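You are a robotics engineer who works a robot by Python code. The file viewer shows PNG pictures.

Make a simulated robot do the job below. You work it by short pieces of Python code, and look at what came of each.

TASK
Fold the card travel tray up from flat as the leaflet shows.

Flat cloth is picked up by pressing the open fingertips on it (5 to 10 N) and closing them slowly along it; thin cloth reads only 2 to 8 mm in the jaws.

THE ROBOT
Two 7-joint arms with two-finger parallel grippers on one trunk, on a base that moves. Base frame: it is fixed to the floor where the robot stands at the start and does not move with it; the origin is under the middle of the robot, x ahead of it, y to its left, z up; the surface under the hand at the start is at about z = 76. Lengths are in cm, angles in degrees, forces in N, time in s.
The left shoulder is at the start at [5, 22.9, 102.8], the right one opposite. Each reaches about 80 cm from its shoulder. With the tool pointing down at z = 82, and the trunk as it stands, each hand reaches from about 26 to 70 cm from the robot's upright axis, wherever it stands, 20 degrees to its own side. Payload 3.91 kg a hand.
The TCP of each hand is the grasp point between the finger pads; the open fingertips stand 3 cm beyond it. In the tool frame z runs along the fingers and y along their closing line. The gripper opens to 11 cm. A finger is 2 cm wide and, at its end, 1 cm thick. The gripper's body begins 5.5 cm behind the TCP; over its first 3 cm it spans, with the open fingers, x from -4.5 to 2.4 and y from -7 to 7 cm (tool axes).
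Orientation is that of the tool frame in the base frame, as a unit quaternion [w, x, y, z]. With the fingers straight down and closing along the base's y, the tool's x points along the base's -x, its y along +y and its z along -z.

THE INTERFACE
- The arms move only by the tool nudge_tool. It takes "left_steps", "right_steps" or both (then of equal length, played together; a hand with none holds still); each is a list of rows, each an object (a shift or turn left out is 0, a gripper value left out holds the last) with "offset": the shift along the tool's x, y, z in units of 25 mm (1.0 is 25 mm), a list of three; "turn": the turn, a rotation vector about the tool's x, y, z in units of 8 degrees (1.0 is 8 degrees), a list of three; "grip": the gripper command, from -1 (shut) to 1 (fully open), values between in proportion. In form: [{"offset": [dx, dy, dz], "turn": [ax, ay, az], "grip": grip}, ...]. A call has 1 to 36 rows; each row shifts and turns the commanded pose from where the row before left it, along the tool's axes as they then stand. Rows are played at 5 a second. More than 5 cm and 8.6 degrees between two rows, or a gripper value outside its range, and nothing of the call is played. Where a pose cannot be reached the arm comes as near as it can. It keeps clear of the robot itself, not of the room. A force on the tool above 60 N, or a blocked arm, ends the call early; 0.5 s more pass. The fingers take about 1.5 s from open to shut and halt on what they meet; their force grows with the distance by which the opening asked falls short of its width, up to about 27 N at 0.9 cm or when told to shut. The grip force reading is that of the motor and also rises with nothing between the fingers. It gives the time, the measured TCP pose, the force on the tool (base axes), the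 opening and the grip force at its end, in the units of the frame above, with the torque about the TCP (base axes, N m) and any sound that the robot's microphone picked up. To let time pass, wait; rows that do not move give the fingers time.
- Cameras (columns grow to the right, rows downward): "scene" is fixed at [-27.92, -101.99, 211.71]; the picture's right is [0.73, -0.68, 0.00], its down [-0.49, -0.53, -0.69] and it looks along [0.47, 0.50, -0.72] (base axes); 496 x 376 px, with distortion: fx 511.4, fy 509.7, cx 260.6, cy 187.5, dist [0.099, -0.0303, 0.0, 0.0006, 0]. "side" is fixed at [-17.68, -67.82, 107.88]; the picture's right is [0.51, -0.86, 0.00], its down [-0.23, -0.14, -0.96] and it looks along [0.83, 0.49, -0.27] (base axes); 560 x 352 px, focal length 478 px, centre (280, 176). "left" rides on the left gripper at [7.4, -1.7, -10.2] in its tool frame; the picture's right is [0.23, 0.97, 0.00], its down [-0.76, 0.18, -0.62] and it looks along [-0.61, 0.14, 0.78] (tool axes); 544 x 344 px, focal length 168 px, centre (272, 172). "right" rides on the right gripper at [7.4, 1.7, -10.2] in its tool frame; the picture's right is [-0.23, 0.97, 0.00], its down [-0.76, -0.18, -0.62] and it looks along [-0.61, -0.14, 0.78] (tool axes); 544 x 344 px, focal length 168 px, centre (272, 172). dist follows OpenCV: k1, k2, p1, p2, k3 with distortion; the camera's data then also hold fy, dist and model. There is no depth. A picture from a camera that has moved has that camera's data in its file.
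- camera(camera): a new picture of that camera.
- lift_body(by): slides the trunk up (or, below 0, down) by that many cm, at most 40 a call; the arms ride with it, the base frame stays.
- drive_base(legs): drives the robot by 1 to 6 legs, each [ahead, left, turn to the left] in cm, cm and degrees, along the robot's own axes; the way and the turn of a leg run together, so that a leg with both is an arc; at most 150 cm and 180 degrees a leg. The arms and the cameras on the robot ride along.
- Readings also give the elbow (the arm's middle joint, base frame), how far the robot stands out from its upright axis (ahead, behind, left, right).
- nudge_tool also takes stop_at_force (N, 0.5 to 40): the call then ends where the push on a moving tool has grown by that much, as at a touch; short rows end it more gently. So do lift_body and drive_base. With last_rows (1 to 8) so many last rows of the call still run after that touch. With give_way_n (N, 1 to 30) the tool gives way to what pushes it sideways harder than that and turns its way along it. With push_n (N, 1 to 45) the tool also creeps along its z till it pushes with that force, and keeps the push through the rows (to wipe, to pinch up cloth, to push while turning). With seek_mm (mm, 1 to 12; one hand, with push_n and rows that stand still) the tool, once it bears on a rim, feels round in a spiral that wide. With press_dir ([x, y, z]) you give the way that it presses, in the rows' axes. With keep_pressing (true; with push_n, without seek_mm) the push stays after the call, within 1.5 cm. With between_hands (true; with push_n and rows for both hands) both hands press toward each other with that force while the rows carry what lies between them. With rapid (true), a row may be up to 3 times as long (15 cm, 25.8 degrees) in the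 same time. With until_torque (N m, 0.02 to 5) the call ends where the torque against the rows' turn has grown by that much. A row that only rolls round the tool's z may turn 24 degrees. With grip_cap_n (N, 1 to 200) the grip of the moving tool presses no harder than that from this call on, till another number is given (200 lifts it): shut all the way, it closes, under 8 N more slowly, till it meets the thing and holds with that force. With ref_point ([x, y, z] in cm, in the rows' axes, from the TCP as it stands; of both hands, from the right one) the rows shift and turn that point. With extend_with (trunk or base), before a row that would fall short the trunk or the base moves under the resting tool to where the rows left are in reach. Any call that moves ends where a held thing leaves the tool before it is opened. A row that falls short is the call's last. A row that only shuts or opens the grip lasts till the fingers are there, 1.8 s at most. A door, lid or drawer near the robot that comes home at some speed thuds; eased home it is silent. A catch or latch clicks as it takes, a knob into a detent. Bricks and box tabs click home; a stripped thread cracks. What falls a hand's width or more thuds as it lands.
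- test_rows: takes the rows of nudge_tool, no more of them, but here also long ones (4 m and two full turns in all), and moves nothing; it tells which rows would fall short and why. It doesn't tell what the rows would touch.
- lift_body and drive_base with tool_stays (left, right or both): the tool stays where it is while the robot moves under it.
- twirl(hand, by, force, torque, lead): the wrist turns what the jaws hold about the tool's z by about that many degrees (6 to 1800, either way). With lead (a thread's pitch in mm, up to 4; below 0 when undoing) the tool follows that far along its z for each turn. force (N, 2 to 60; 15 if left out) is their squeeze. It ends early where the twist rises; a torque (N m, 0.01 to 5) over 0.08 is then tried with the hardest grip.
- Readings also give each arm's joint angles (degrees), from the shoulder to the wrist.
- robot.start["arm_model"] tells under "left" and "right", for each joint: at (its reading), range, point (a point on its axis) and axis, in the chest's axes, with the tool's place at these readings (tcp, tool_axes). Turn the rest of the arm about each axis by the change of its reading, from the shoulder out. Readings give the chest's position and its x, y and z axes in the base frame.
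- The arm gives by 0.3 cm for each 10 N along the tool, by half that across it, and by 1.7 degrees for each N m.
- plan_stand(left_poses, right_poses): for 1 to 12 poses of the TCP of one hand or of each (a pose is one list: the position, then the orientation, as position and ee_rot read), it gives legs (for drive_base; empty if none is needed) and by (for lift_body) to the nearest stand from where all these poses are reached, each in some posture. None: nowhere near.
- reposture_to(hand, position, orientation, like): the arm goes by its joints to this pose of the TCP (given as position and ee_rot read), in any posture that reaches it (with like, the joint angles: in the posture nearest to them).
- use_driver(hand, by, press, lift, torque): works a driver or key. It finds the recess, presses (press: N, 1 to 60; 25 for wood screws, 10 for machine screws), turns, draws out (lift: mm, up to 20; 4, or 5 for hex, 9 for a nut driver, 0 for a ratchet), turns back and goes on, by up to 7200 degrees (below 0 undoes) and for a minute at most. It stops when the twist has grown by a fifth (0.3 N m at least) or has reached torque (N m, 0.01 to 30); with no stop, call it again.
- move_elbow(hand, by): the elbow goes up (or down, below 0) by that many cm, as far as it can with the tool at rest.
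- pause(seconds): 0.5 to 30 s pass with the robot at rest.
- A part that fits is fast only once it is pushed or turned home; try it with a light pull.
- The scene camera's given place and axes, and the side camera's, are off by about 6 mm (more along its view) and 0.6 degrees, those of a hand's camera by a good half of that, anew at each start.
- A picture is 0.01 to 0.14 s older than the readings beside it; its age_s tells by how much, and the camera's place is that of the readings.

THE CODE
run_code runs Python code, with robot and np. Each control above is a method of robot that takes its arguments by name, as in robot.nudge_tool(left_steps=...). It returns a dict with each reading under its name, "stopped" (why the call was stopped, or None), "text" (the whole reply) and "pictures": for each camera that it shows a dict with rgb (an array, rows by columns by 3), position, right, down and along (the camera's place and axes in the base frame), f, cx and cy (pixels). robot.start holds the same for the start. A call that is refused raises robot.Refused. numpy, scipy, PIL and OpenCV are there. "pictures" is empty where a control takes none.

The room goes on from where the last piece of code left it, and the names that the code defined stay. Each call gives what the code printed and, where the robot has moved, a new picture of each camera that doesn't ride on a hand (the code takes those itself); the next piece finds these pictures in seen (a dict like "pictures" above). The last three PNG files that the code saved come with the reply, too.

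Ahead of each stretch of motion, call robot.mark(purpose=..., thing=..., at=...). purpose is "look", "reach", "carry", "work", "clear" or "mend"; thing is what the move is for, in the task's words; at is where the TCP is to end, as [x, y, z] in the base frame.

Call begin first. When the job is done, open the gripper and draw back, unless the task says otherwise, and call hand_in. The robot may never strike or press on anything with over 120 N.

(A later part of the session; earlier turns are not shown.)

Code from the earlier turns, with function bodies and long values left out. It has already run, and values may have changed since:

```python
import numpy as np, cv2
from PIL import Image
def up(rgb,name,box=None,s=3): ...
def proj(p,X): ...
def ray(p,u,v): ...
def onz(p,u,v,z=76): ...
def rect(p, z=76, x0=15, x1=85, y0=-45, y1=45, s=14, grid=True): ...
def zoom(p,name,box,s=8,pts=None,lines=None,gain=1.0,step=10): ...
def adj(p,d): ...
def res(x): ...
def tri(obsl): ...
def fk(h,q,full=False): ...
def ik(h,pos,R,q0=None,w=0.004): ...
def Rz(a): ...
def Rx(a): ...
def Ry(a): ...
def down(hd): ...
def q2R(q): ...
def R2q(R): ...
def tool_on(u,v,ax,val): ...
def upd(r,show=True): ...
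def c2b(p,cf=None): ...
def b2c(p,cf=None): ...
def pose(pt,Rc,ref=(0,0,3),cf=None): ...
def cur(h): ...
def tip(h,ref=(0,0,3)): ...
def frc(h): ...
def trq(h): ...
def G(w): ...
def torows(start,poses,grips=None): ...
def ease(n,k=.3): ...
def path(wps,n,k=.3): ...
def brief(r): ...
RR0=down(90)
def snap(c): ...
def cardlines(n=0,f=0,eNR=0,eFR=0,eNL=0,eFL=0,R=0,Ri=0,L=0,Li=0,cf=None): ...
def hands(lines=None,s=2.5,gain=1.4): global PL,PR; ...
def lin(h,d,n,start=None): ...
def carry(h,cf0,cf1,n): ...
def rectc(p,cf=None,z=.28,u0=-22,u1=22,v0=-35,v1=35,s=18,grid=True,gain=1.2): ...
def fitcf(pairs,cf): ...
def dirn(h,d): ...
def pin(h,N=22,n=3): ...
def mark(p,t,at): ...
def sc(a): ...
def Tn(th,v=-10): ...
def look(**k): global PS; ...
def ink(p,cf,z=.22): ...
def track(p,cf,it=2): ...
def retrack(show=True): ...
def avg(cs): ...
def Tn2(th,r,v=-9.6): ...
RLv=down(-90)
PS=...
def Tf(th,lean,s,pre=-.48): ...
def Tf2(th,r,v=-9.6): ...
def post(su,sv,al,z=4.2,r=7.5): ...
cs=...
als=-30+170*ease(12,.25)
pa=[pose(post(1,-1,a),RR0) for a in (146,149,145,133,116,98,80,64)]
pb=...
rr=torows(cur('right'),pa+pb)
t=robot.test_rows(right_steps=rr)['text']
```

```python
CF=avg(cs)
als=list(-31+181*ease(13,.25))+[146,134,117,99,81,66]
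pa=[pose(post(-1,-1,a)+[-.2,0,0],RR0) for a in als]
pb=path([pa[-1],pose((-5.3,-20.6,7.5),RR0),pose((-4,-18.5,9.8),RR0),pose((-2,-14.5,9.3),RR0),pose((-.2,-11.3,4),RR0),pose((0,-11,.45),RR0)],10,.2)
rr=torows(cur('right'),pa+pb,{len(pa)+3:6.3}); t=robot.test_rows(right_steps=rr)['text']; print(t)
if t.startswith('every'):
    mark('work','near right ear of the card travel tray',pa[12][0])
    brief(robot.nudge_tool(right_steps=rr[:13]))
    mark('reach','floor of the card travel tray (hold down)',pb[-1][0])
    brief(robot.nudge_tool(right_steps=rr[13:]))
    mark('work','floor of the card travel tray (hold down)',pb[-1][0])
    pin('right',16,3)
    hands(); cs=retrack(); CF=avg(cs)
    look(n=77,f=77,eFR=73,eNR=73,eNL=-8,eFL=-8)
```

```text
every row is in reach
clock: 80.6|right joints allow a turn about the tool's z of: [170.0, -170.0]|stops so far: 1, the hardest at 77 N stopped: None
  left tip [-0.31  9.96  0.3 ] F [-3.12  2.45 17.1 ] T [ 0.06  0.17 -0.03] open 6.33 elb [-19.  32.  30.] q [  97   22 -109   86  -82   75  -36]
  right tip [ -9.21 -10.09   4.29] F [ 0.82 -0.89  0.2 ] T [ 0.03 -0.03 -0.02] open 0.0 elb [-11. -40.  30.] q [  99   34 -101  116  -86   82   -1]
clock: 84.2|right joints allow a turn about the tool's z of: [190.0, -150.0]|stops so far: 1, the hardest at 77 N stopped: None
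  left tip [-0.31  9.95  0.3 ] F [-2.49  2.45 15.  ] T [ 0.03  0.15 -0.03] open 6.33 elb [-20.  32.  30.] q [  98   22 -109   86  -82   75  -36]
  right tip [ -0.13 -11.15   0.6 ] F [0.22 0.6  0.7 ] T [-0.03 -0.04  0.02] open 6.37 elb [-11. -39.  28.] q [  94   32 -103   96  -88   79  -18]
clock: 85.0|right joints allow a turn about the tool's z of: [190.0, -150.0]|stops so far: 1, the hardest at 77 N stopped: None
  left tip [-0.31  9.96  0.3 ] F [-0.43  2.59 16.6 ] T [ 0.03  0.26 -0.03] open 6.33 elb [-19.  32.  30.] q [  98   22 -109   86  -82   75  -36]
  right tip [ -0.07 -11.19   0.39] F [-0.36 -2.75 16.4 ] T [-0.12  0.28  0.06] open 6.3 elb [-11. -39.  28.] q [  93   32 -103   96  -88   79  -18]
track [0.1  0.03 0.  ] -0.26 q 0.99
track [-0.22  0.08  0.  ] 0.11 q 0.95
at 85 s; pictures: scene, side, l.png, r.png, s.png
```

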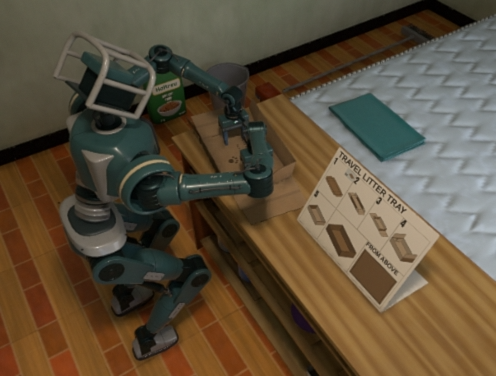

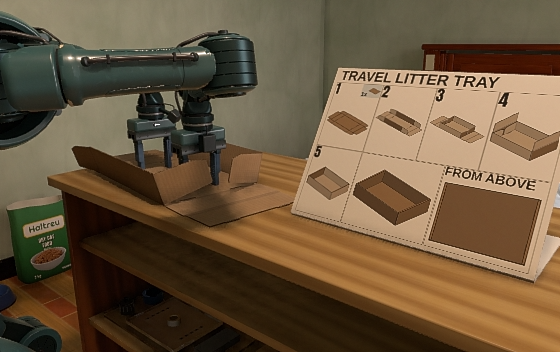

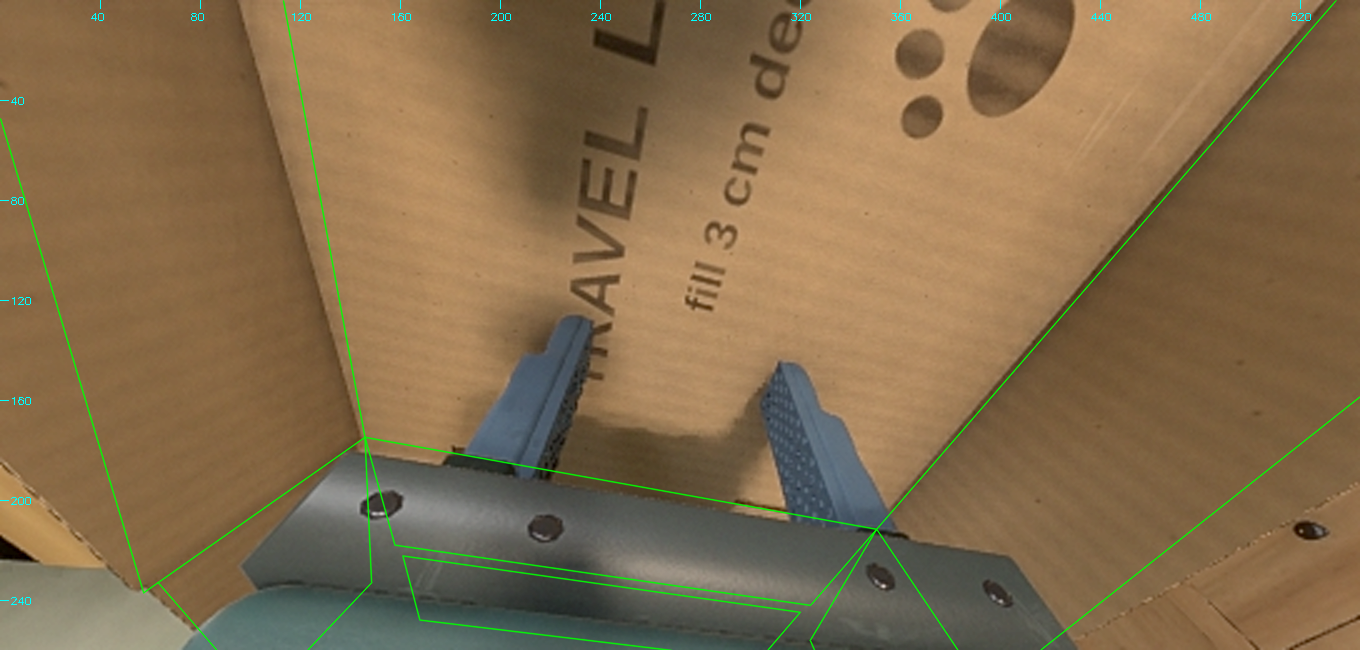

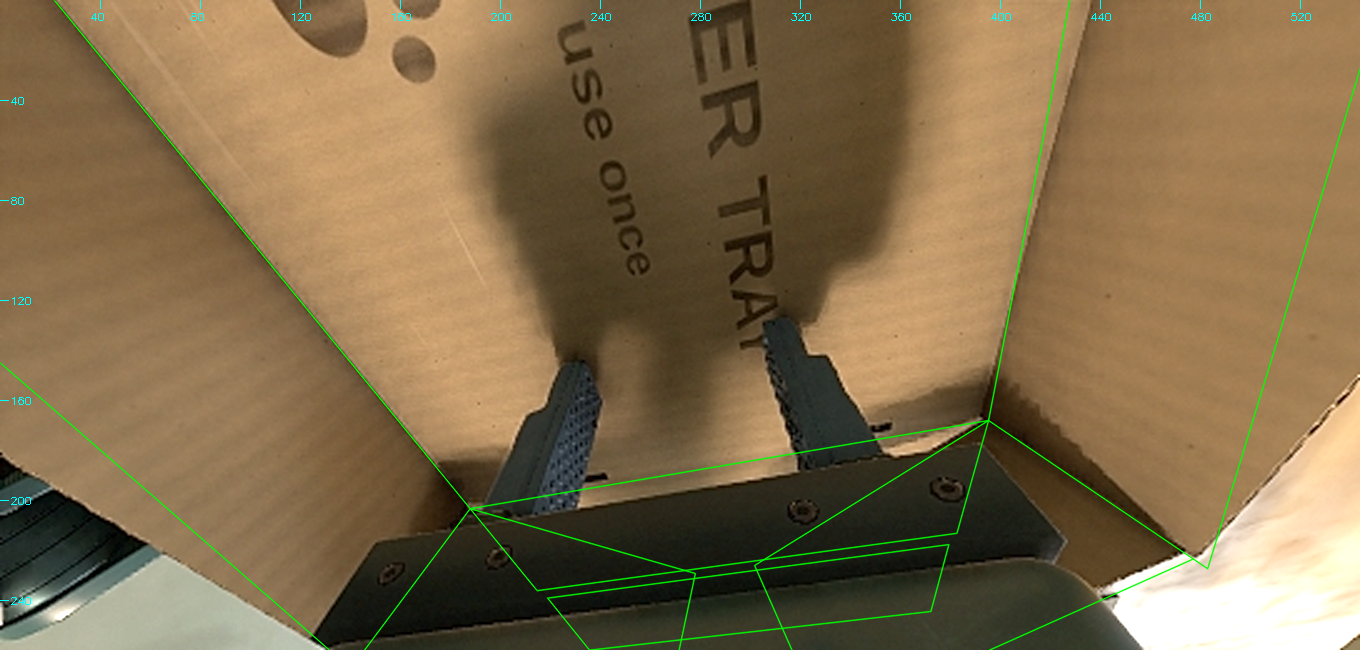

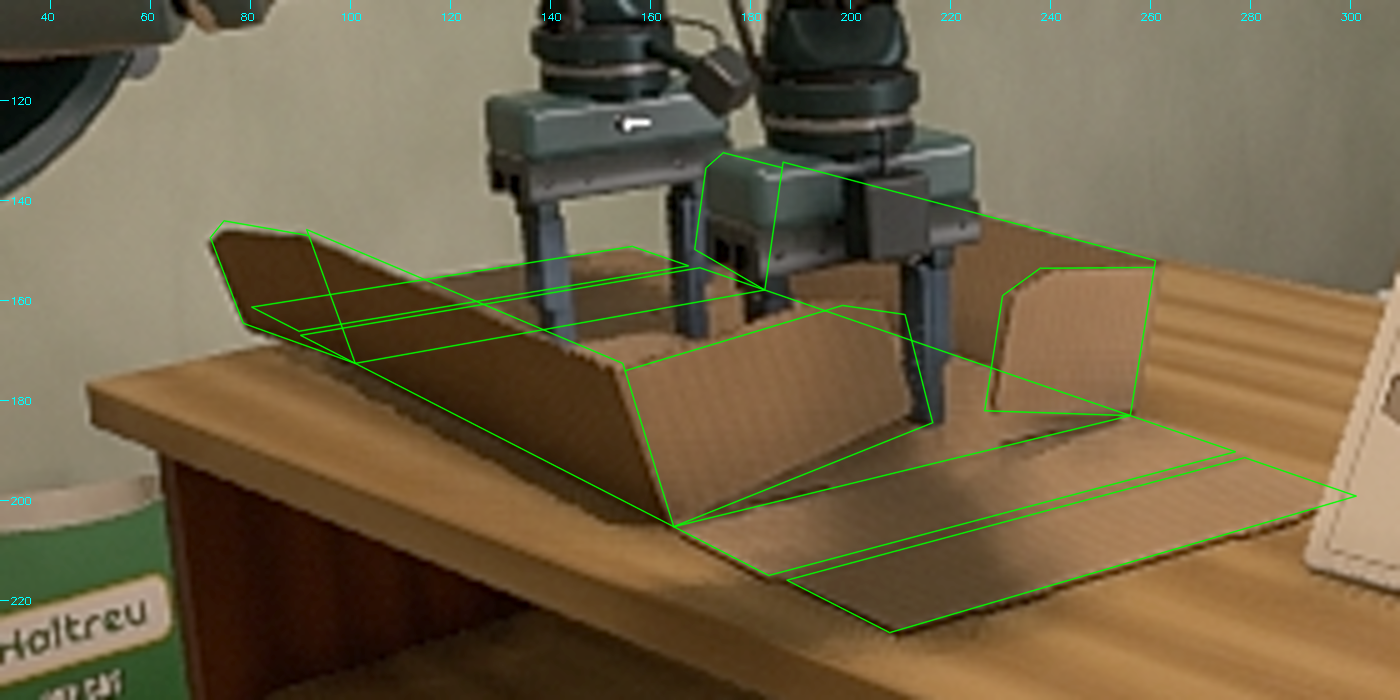

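```python
t0=tip('left'); st=pose(t0+[0,-.1,-.6],Rz(-CF['a'])@cur('left')[1])
RLf=Ry(-15)@RLv
pa=path([st,pose(t0+[.8,1.5,2],RLv),pose((5,17,7),Ry(-5)@RLv),pose((12,22,9),Ry(-12)@RLv),pose((16.6,23,8.4),RLf),pose(post(1,1,-32,6.5)+[.9,0,0],RLf),pose(post(1,1,-31)+[1,0,0],RLf)],12,.2)
als=list(-31+181*ease(13,.25))
def lf(a): return np.interp(a,[-31,60],[1,0])
pb=[pose(post(1,1,a)+[.2+.8*lf(a),0,0],Ry(-15*lf(a))@RLv) for a in als]
pc=[pose(post(1,1,a)+[.2,0,0],RLv) for a in (146,134,117,99,81,64)]
pd=path([pc[-1],pose((-1,22,7),RLv),pose((-11,22.8,8.7),RLv),pose((-15.6,23,8.2),RLv),pose(post(-1,1,-32,6.5),RLv),pose(post(-1,1,-31),RLv)],10,.15)
rl=torows(st,pa+pb+pc+pd,{2:0.1})
t=robot.test_rows(left_steps=rl[:36])['text']; print(t)
if t.startswith('every'):
    mark('reach','far left ear of the card travel tray',pa[-1][0])
    brief(robot.nudge_tool(left_steps=rl[:12]))
    look(n=77,f=77,eFR=73,eNR=80,eNL=-8,eFL=-8)
```

```text
every row is in reach
clock: 88.0|left joints allow a turn about the tool's z of: [90.0, -250.0]|stops so far: 1, the hardest at 77 N stopped: None
  left tip [17.33 23.02  4.07] F [-0.   -0.32 -0.5 ] T [-0.02  0.    0.01] open 0.0 elb [-17.  28.  27.] q [  93   16 -102   39  -83   70  -76]
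  right tip [  0.01 -11.24   0.39] F [-2.   -2.56 16.2 ] T [-0.11  0.2   0.05] open 6.3 elb [-11. -39.  28.] q [  94   32 -103   96  -88   79  -18]
at 88 s; pictures: scene, side, l.png, r.png, s.png
```

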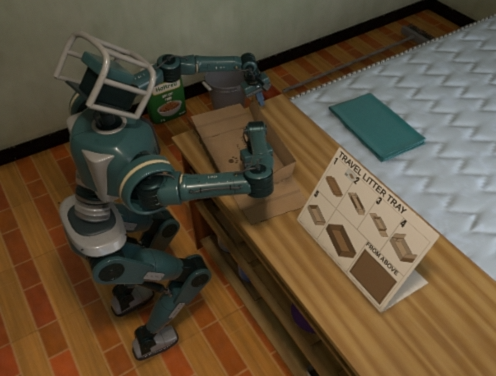

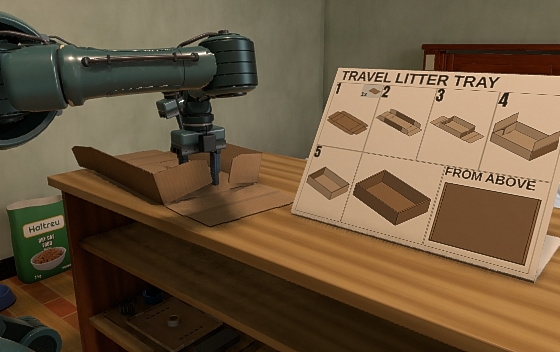

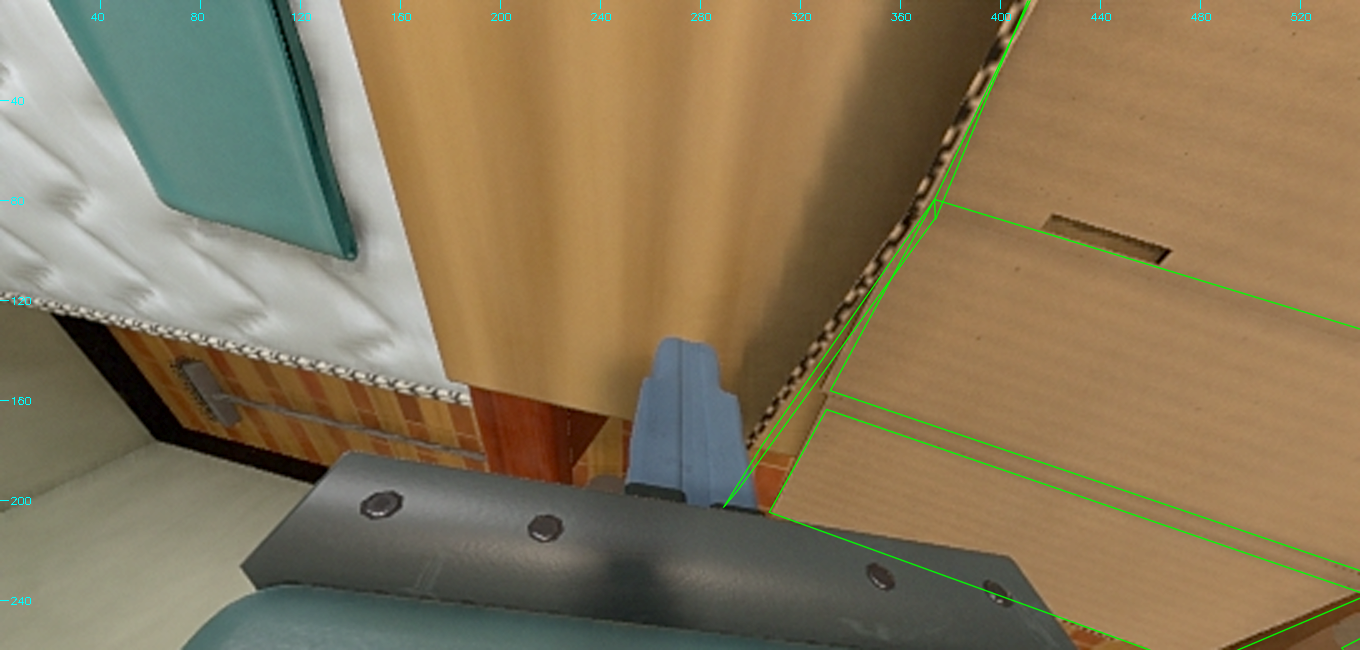

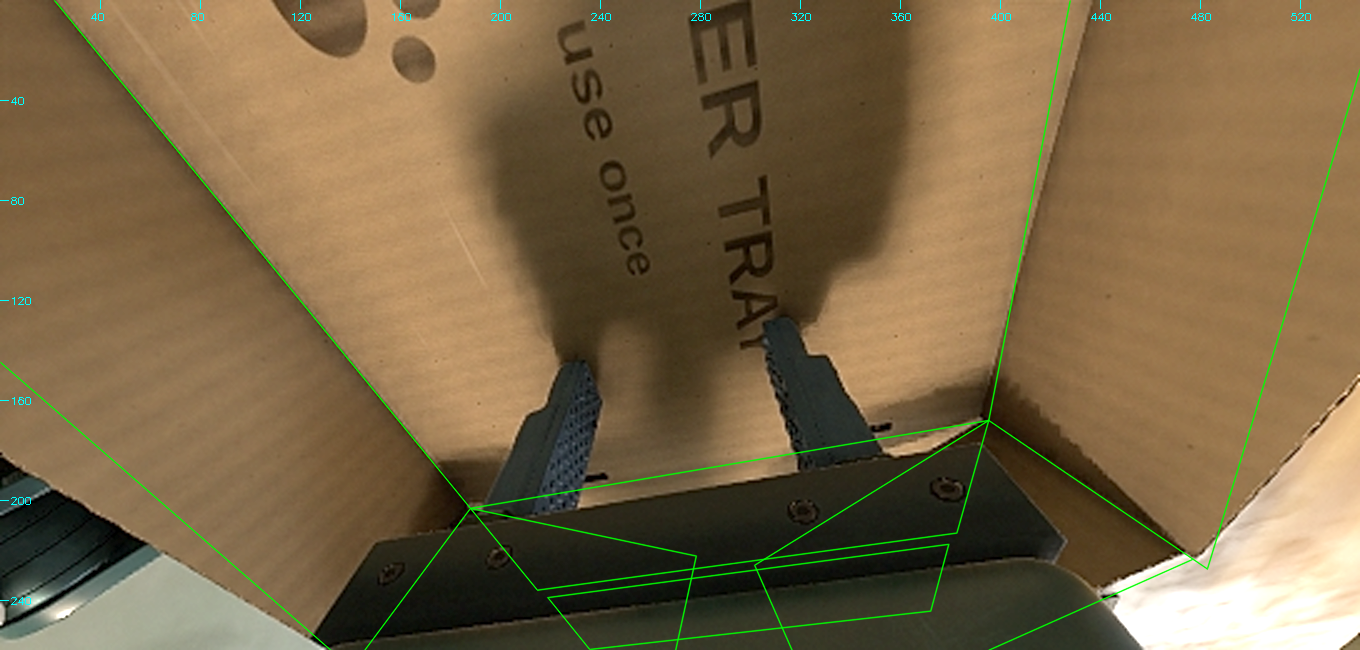

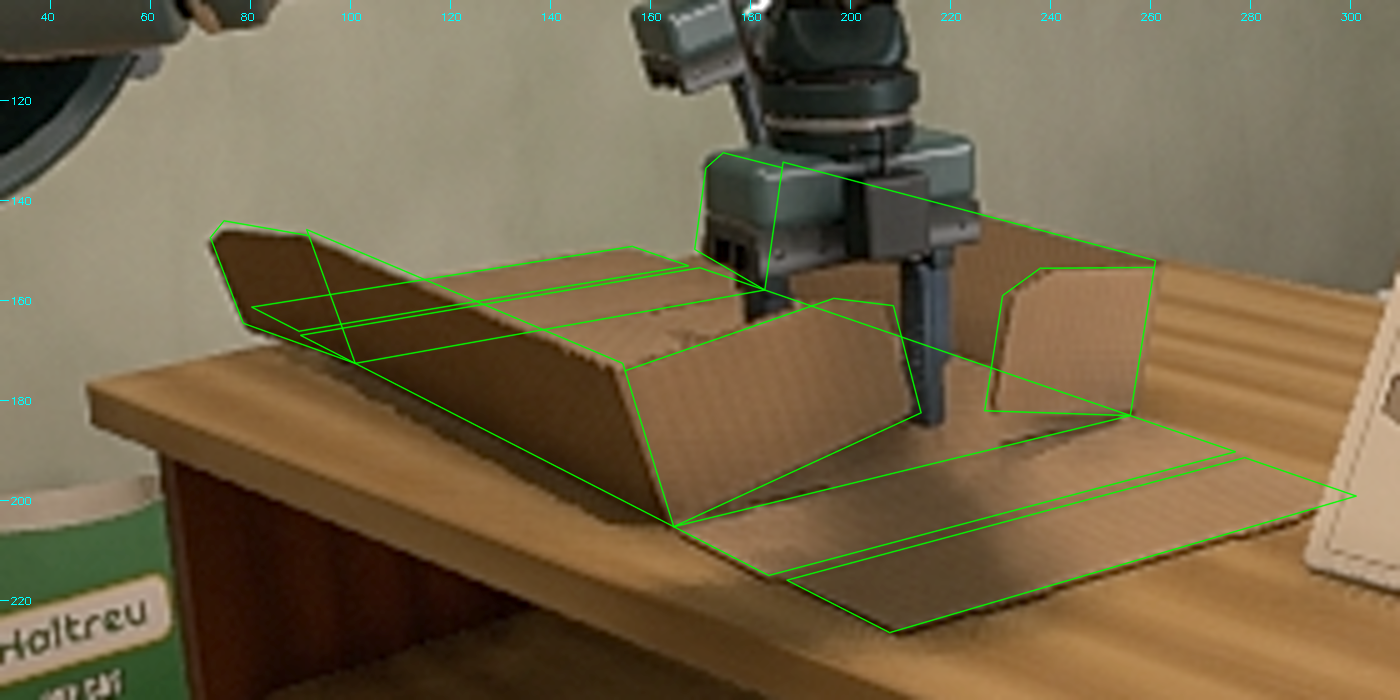

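```python
als=list(-31+181*ease(13,.25))
pe=[pose(post(-1,1,a)+[-.2,0,0],RLv) for a in als]
rl=torows(cur('left'),pb+pc+pd+pe)
n1=len(pb); n2=n1+len(pc)+len(pd)
t=robot.test_rows(left_steps=rl[:36])['text']; print(t)
if t.startswith('every'):
    mark('work','far left ear of the card travel tray',pb[-1][0])
    brief(robot.nudge_tool(left_steps=rl[:n1]))
    mark('reach','near left ear of the card travel tray',pd[-1][0])
    r=brief(robot.nudge_tool(left_steps=rl[n1:n2]))
    PLn=snap('left')
    if not r['stopped']:
        mark('work','near left ear of the card travel tray',pe[-1][0])
        brief(robot.nudge_tool(left_steps=rl[n2:]))
    look(n=77,f=77,eFR=73,eNR=80,eNL=160,eFL=78)
    Image.fromarray(rectc(PLn,u0=-20,u1=16,v0=10,v1=40,s=28)).save('r.png')
```

```text
every row is in reach
clock: 91.0|left joints allow a turn about the tool's z of: [110.0, -230.0]|stops so far: 1, the hardest at 77 N stopped: None
  left tip [ 8.95 10.05  4.08] F [0.29 1.68 2.2 ] T [-0.   -0.03  0.01] open 0.0 elb [-17.  25.  29.] q [  96   10 -104   54  -77   83  -56]
  right tip [  0.01 -11.24   0.39] F [-1.78 -3.54 15.4 ] T [-0.11  0.2   0.05] open 6.32 elb [-11. -39.  28.] q [  94   32 -103   96  -88   79  -18]
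clock: 94.7|left joints allow a turn about the tool's z of: [130.0, -200.0]|stops so far: 1, the hardest at 77 N stopped: None
  left tip [-16.38  23.     3.96] F [ 0.25 -0.13 -0.1 ] T [-0.01 -0.03 -0.03] open 0.0 elb [-35.  46.  30.] q [ 106   62 -110  127  -87   81  -36]
  right tip [  0.   -11.23   0.39] F [-2.85 -1.89 15.8 ] T [-0.09  0.2   0.02] open 6.32 elb [-11. -39.  28.] q [  94   32 -103   96  -88   79  -18]
clock: 98.2|left joints allow a turn about the tool's z of: [140.0, -210.0]|stops so far: 1, the hardest at 77 N stopped: None
  left tip [-8.91 10.05  4.07] F [-0.98 -0.22  1.8 ] T [-0.02  0.03  0.02] open 0.0 elb [-23.  36.  32.] q [ 103   32 -106  109  -83   78  -24]
  right tip [  0.01 -11.23   0.39] F [-1.62 -3.38 16.4 ] T [-0.09  0.21  0.02] open 6.32 elb [-11. -39.  28.] q [  94   32 -103   96  -88   79  -18]
at 98 s; pictures: scene, side, l.png, s.png, r.png
```

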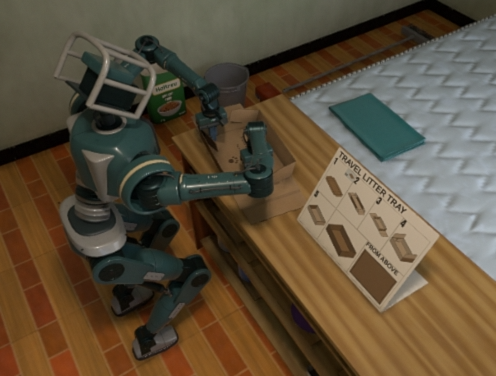

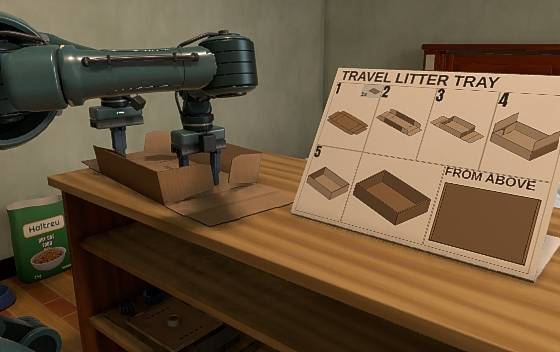

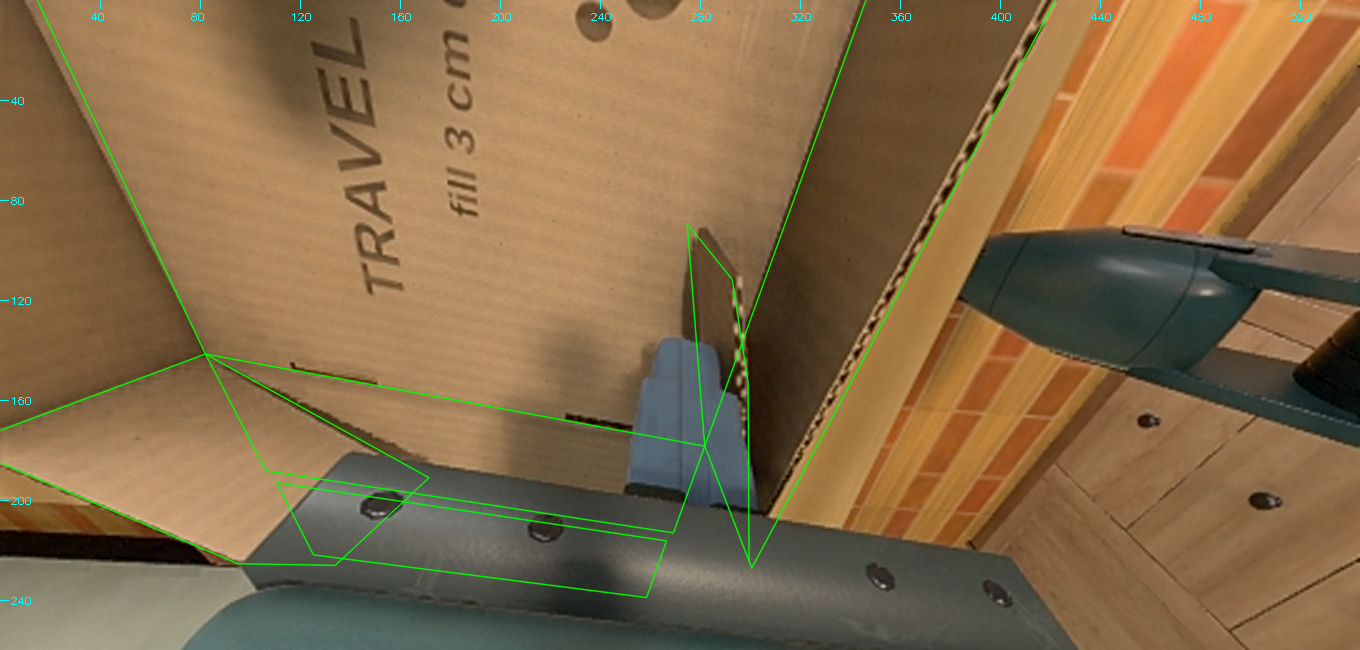

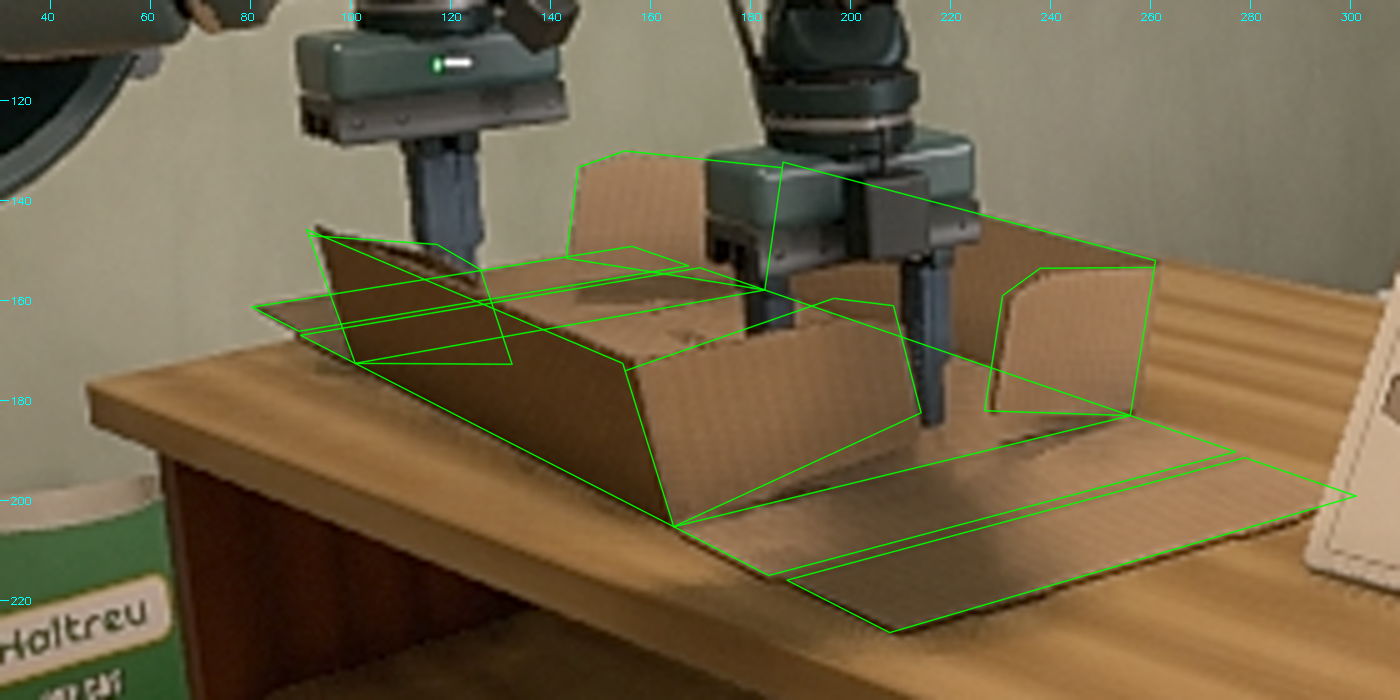

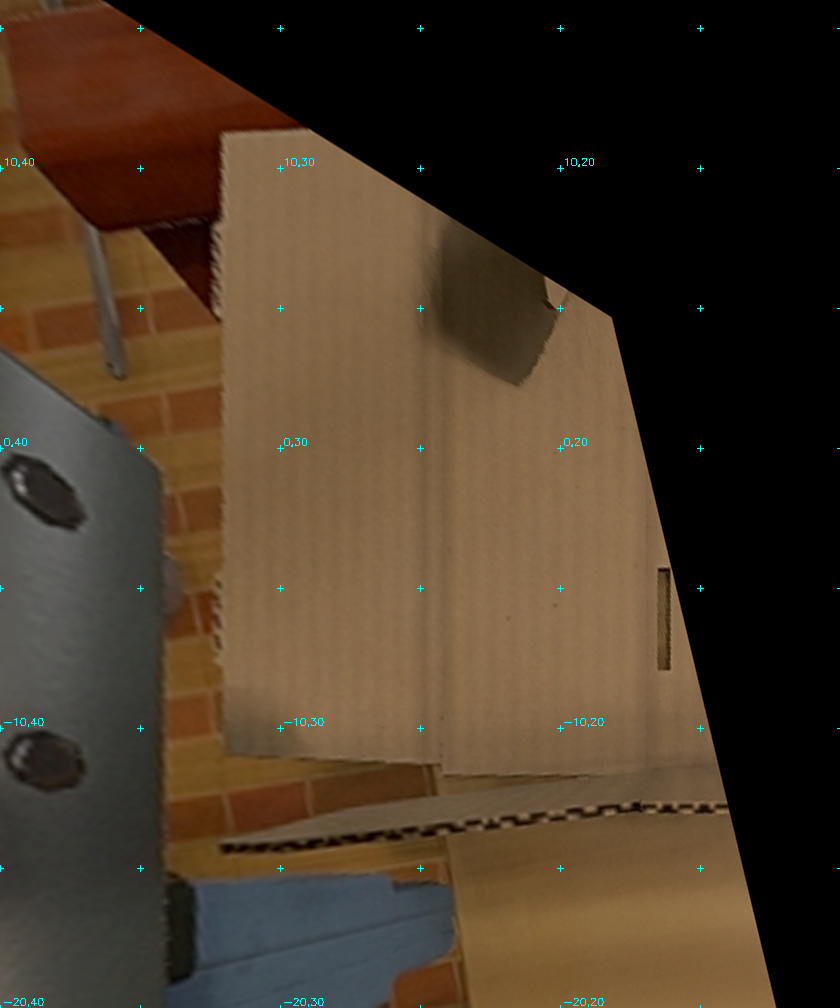

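```python
pin('right',21,1)
RY=down(0); IN0=(0,1,3)
pa=[pose(post(-1,1,a)+[-.2,0,0],down(-90+h)) for a,h in ((146,2),(134,8),(117,15),(99,23),(81,31),(64,39))]
RE=Rx(-35)@RY
pb=path([pa[-1],pose((-2.5,28,3.6),Rx(-15)@down(-22)),pose((0,32.8,1.2),Rx(-32)@down(-3),IN0),pose((0,32.4,0),RE,IN0),pose((0,31.2,-1.65),RE,IN0)],11,.1)
def Te(sv,th,lean,s,u=0,w=0):
    s_,c_=sc(th); R=Rx(-sv*lean)@RY; d=np.array([0,sv*c_,s_]); n=np.array([0,sv*s_,-c_]); H=np.array([u,sv*16.85,.15])
    p=H+15.0*d+.15*n+s*R[:,2] if th+7<90-lean else H+(15.0-s)*d+.15*n
    return pose(p,R,(0,sv*(1+w/2),3))
pc=[Te(1,th,ln,s) for th,ln,s in((1,35,2),(5,35,2),(12,35,1.95),(21,35,1.9),(31,35,1.85),(41,35,1.8),(52,35,1.8),(63,32,1.8),(73,28,1.8),(82,24,1.8),(89,21,1.8),(93,20,1.8))]
rl=torows(cur('left'),pa+pb+pc); n1=len(pa)+len(pb)
print(max(np.linalg.norm(x['turn'])*8 for x in rl))
t=robot.test_rows(left_steps=rl)['text']; print(t)
if t.startswith('every'):
    mark('reach','left end wall of the card travel tray',pb[-1][0])
    r=brief(robot.nudge_tool(left_steps=rl[:n1])); print(tip('left',IN0))
    if not r['stopped'] and np.linalg.norm(frc('left'))<3:
        mark('work','left end wall of the card travel tray',pc[-1][0])
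        brief(robot.nudge_tool(left_steps=torows(cur('left'),pc))); print(tip('left',IN0))
    look(n=77,f=77,eFR=73,eNR=80,eNL=90,eFL=90,L=88,Li=10)
```

```text
clock: 98.6|right joints allow a turn about the tool's z of: [190.0, -150.0]|stops so far: 1, the hardest at 77 N stopped: None
  left tip [-8.92 10.06  4.07] F [-0.07 -1.07  1.6 ] T [-0.03  0.01  0.04] open 0.0 elb [-23.  36.  32.] q [ 103   32 -106  109  -83   78  -24]
  right tip [  0.02 -11.23   0.39] F [-2.35 -3.41 21.  ] T [-0.13  0.33  0.05] open 6.32 elb [-11. -39.  28.] q [  94   32 -103   96  -88   79  -18]
8.000000000000007
every row is in reach
clock: 102.5|left joints allow a turn about the tool's z of: [160.0, -190.0]|stops so far: 1, the hardest at 77 N stopped: None
  left tip [-0.01 31.96 -2.28] F [0.57 0.5  0.1 ] T [-0.    0.01  0.  ] open 0.0 elb [-28.  42.  24.] q [  84   49 -102   58  -48   77  -10]
  right tip [  0.02 -11.23   0.39] F [-2.32 -4.14 22.5 ] T [-0.13  0.33  0.06] open 6.32 elb [-11. -39.  28.] q [  93   32 -103   96  -88   79  -18]
[-0.01 31.14 -1.71]
clock: 105.2|left joints allow a turn about the tool's z of: [210.0, -160.0]|stops so far: 1, the hardest at 77 N stopped: None
  left tip [-0.05 17.22 12.95] F [1.08 0.25 0.5 ] T [ 0.   -0.04  0.04] open 0.0 elb [-26.  39.  34.] q [ 109   40 -105   84  -59   78   31]
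  right tip [  0.01 -11.23   0.39] F [-3.56 -4.54 22.  ] T [-0.1   0.23  0.03] open 6.32 elb [-11. -38.  28.] q [  94   32 -102   96  -88   79  -18]
[-0.05 16.28 13.28]
at 105 s; pictures: scene, side, l.png, r.png, s.png
```

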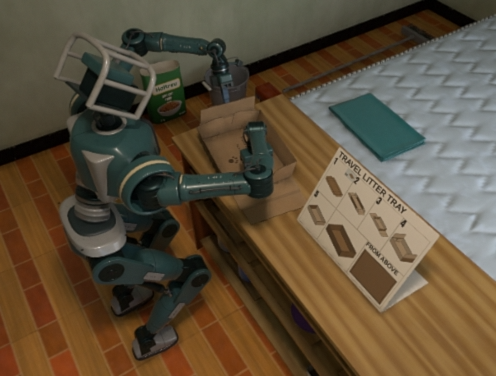

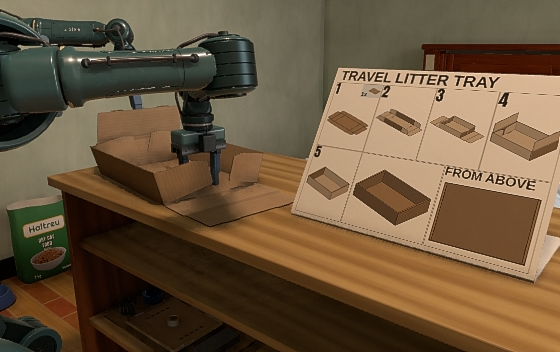

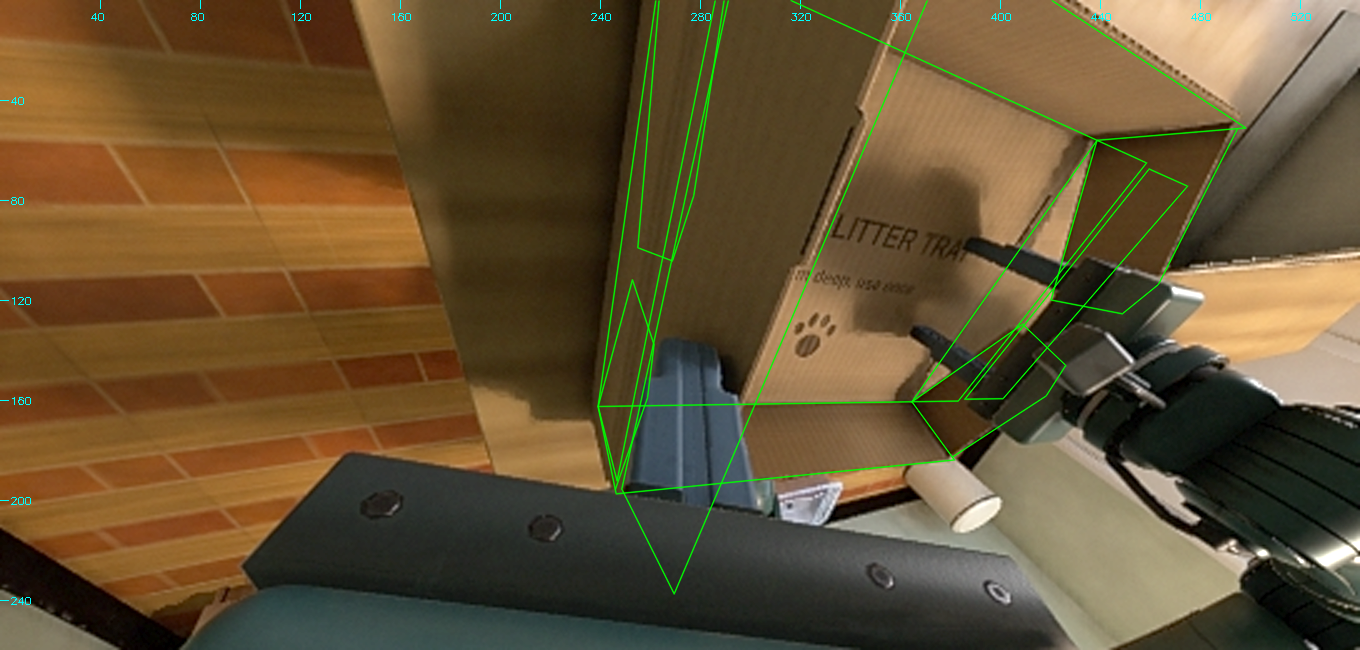

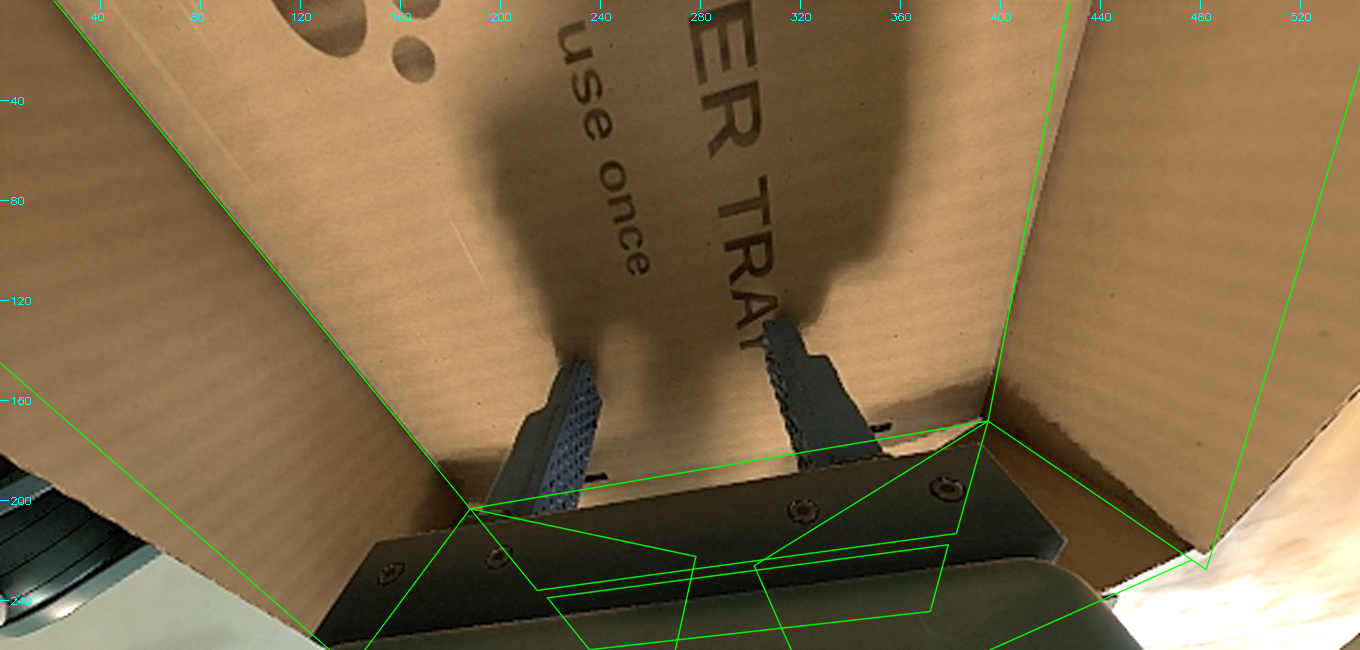

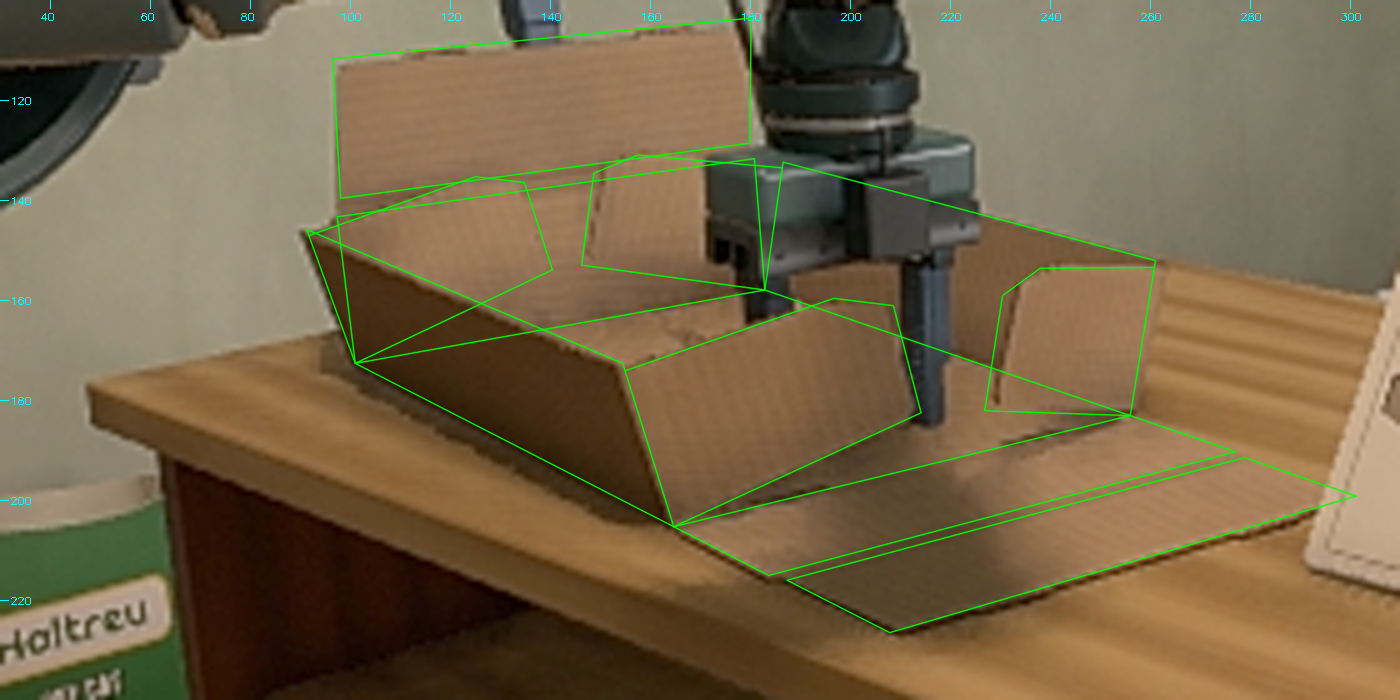

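```python
pa=[Te(1,th,ln,s) for th,ln,s in((89,20,1.8),(79,20,1.8),(67,20,1.7),(55,20,1.4),(45,20,1.0),(39,20,.8))]
mark('clear','left end wall of the card travel tray',pa[-1][0])
brief(robot.nudge_tool(left_steps=torows(cur('left'),pa)))
look(n=77,f=77,eFR=73,eNR=80,eNL=80,eFL=80,L=40,Li=0)
```

```text
clock: 106.9|left joints allow a turn about the tool's z of: [190.0, -170.0]|stops so far: 1, the hardest at 77 N stopped: None
  left tip [ 0.1  29.2   8.35] F [-0.51 -0.06  1.4 ] T [ 0.01 -0.03  0.02] open 0.0 elb [-29.  43.  31.] q [ 103   50 -107   75  -60   80   13]
  right tip [  0.02 -11.23   0.39] F [-2.54 -4.1  21.6 ] T [-0.13  0.29  0.03] open 6.32 elb [-11. -39.  28.] q [  94   32 -102   96  -88   79  -18]
at 107 s; pictures: scene, side, l.png, r.png, s.png
```

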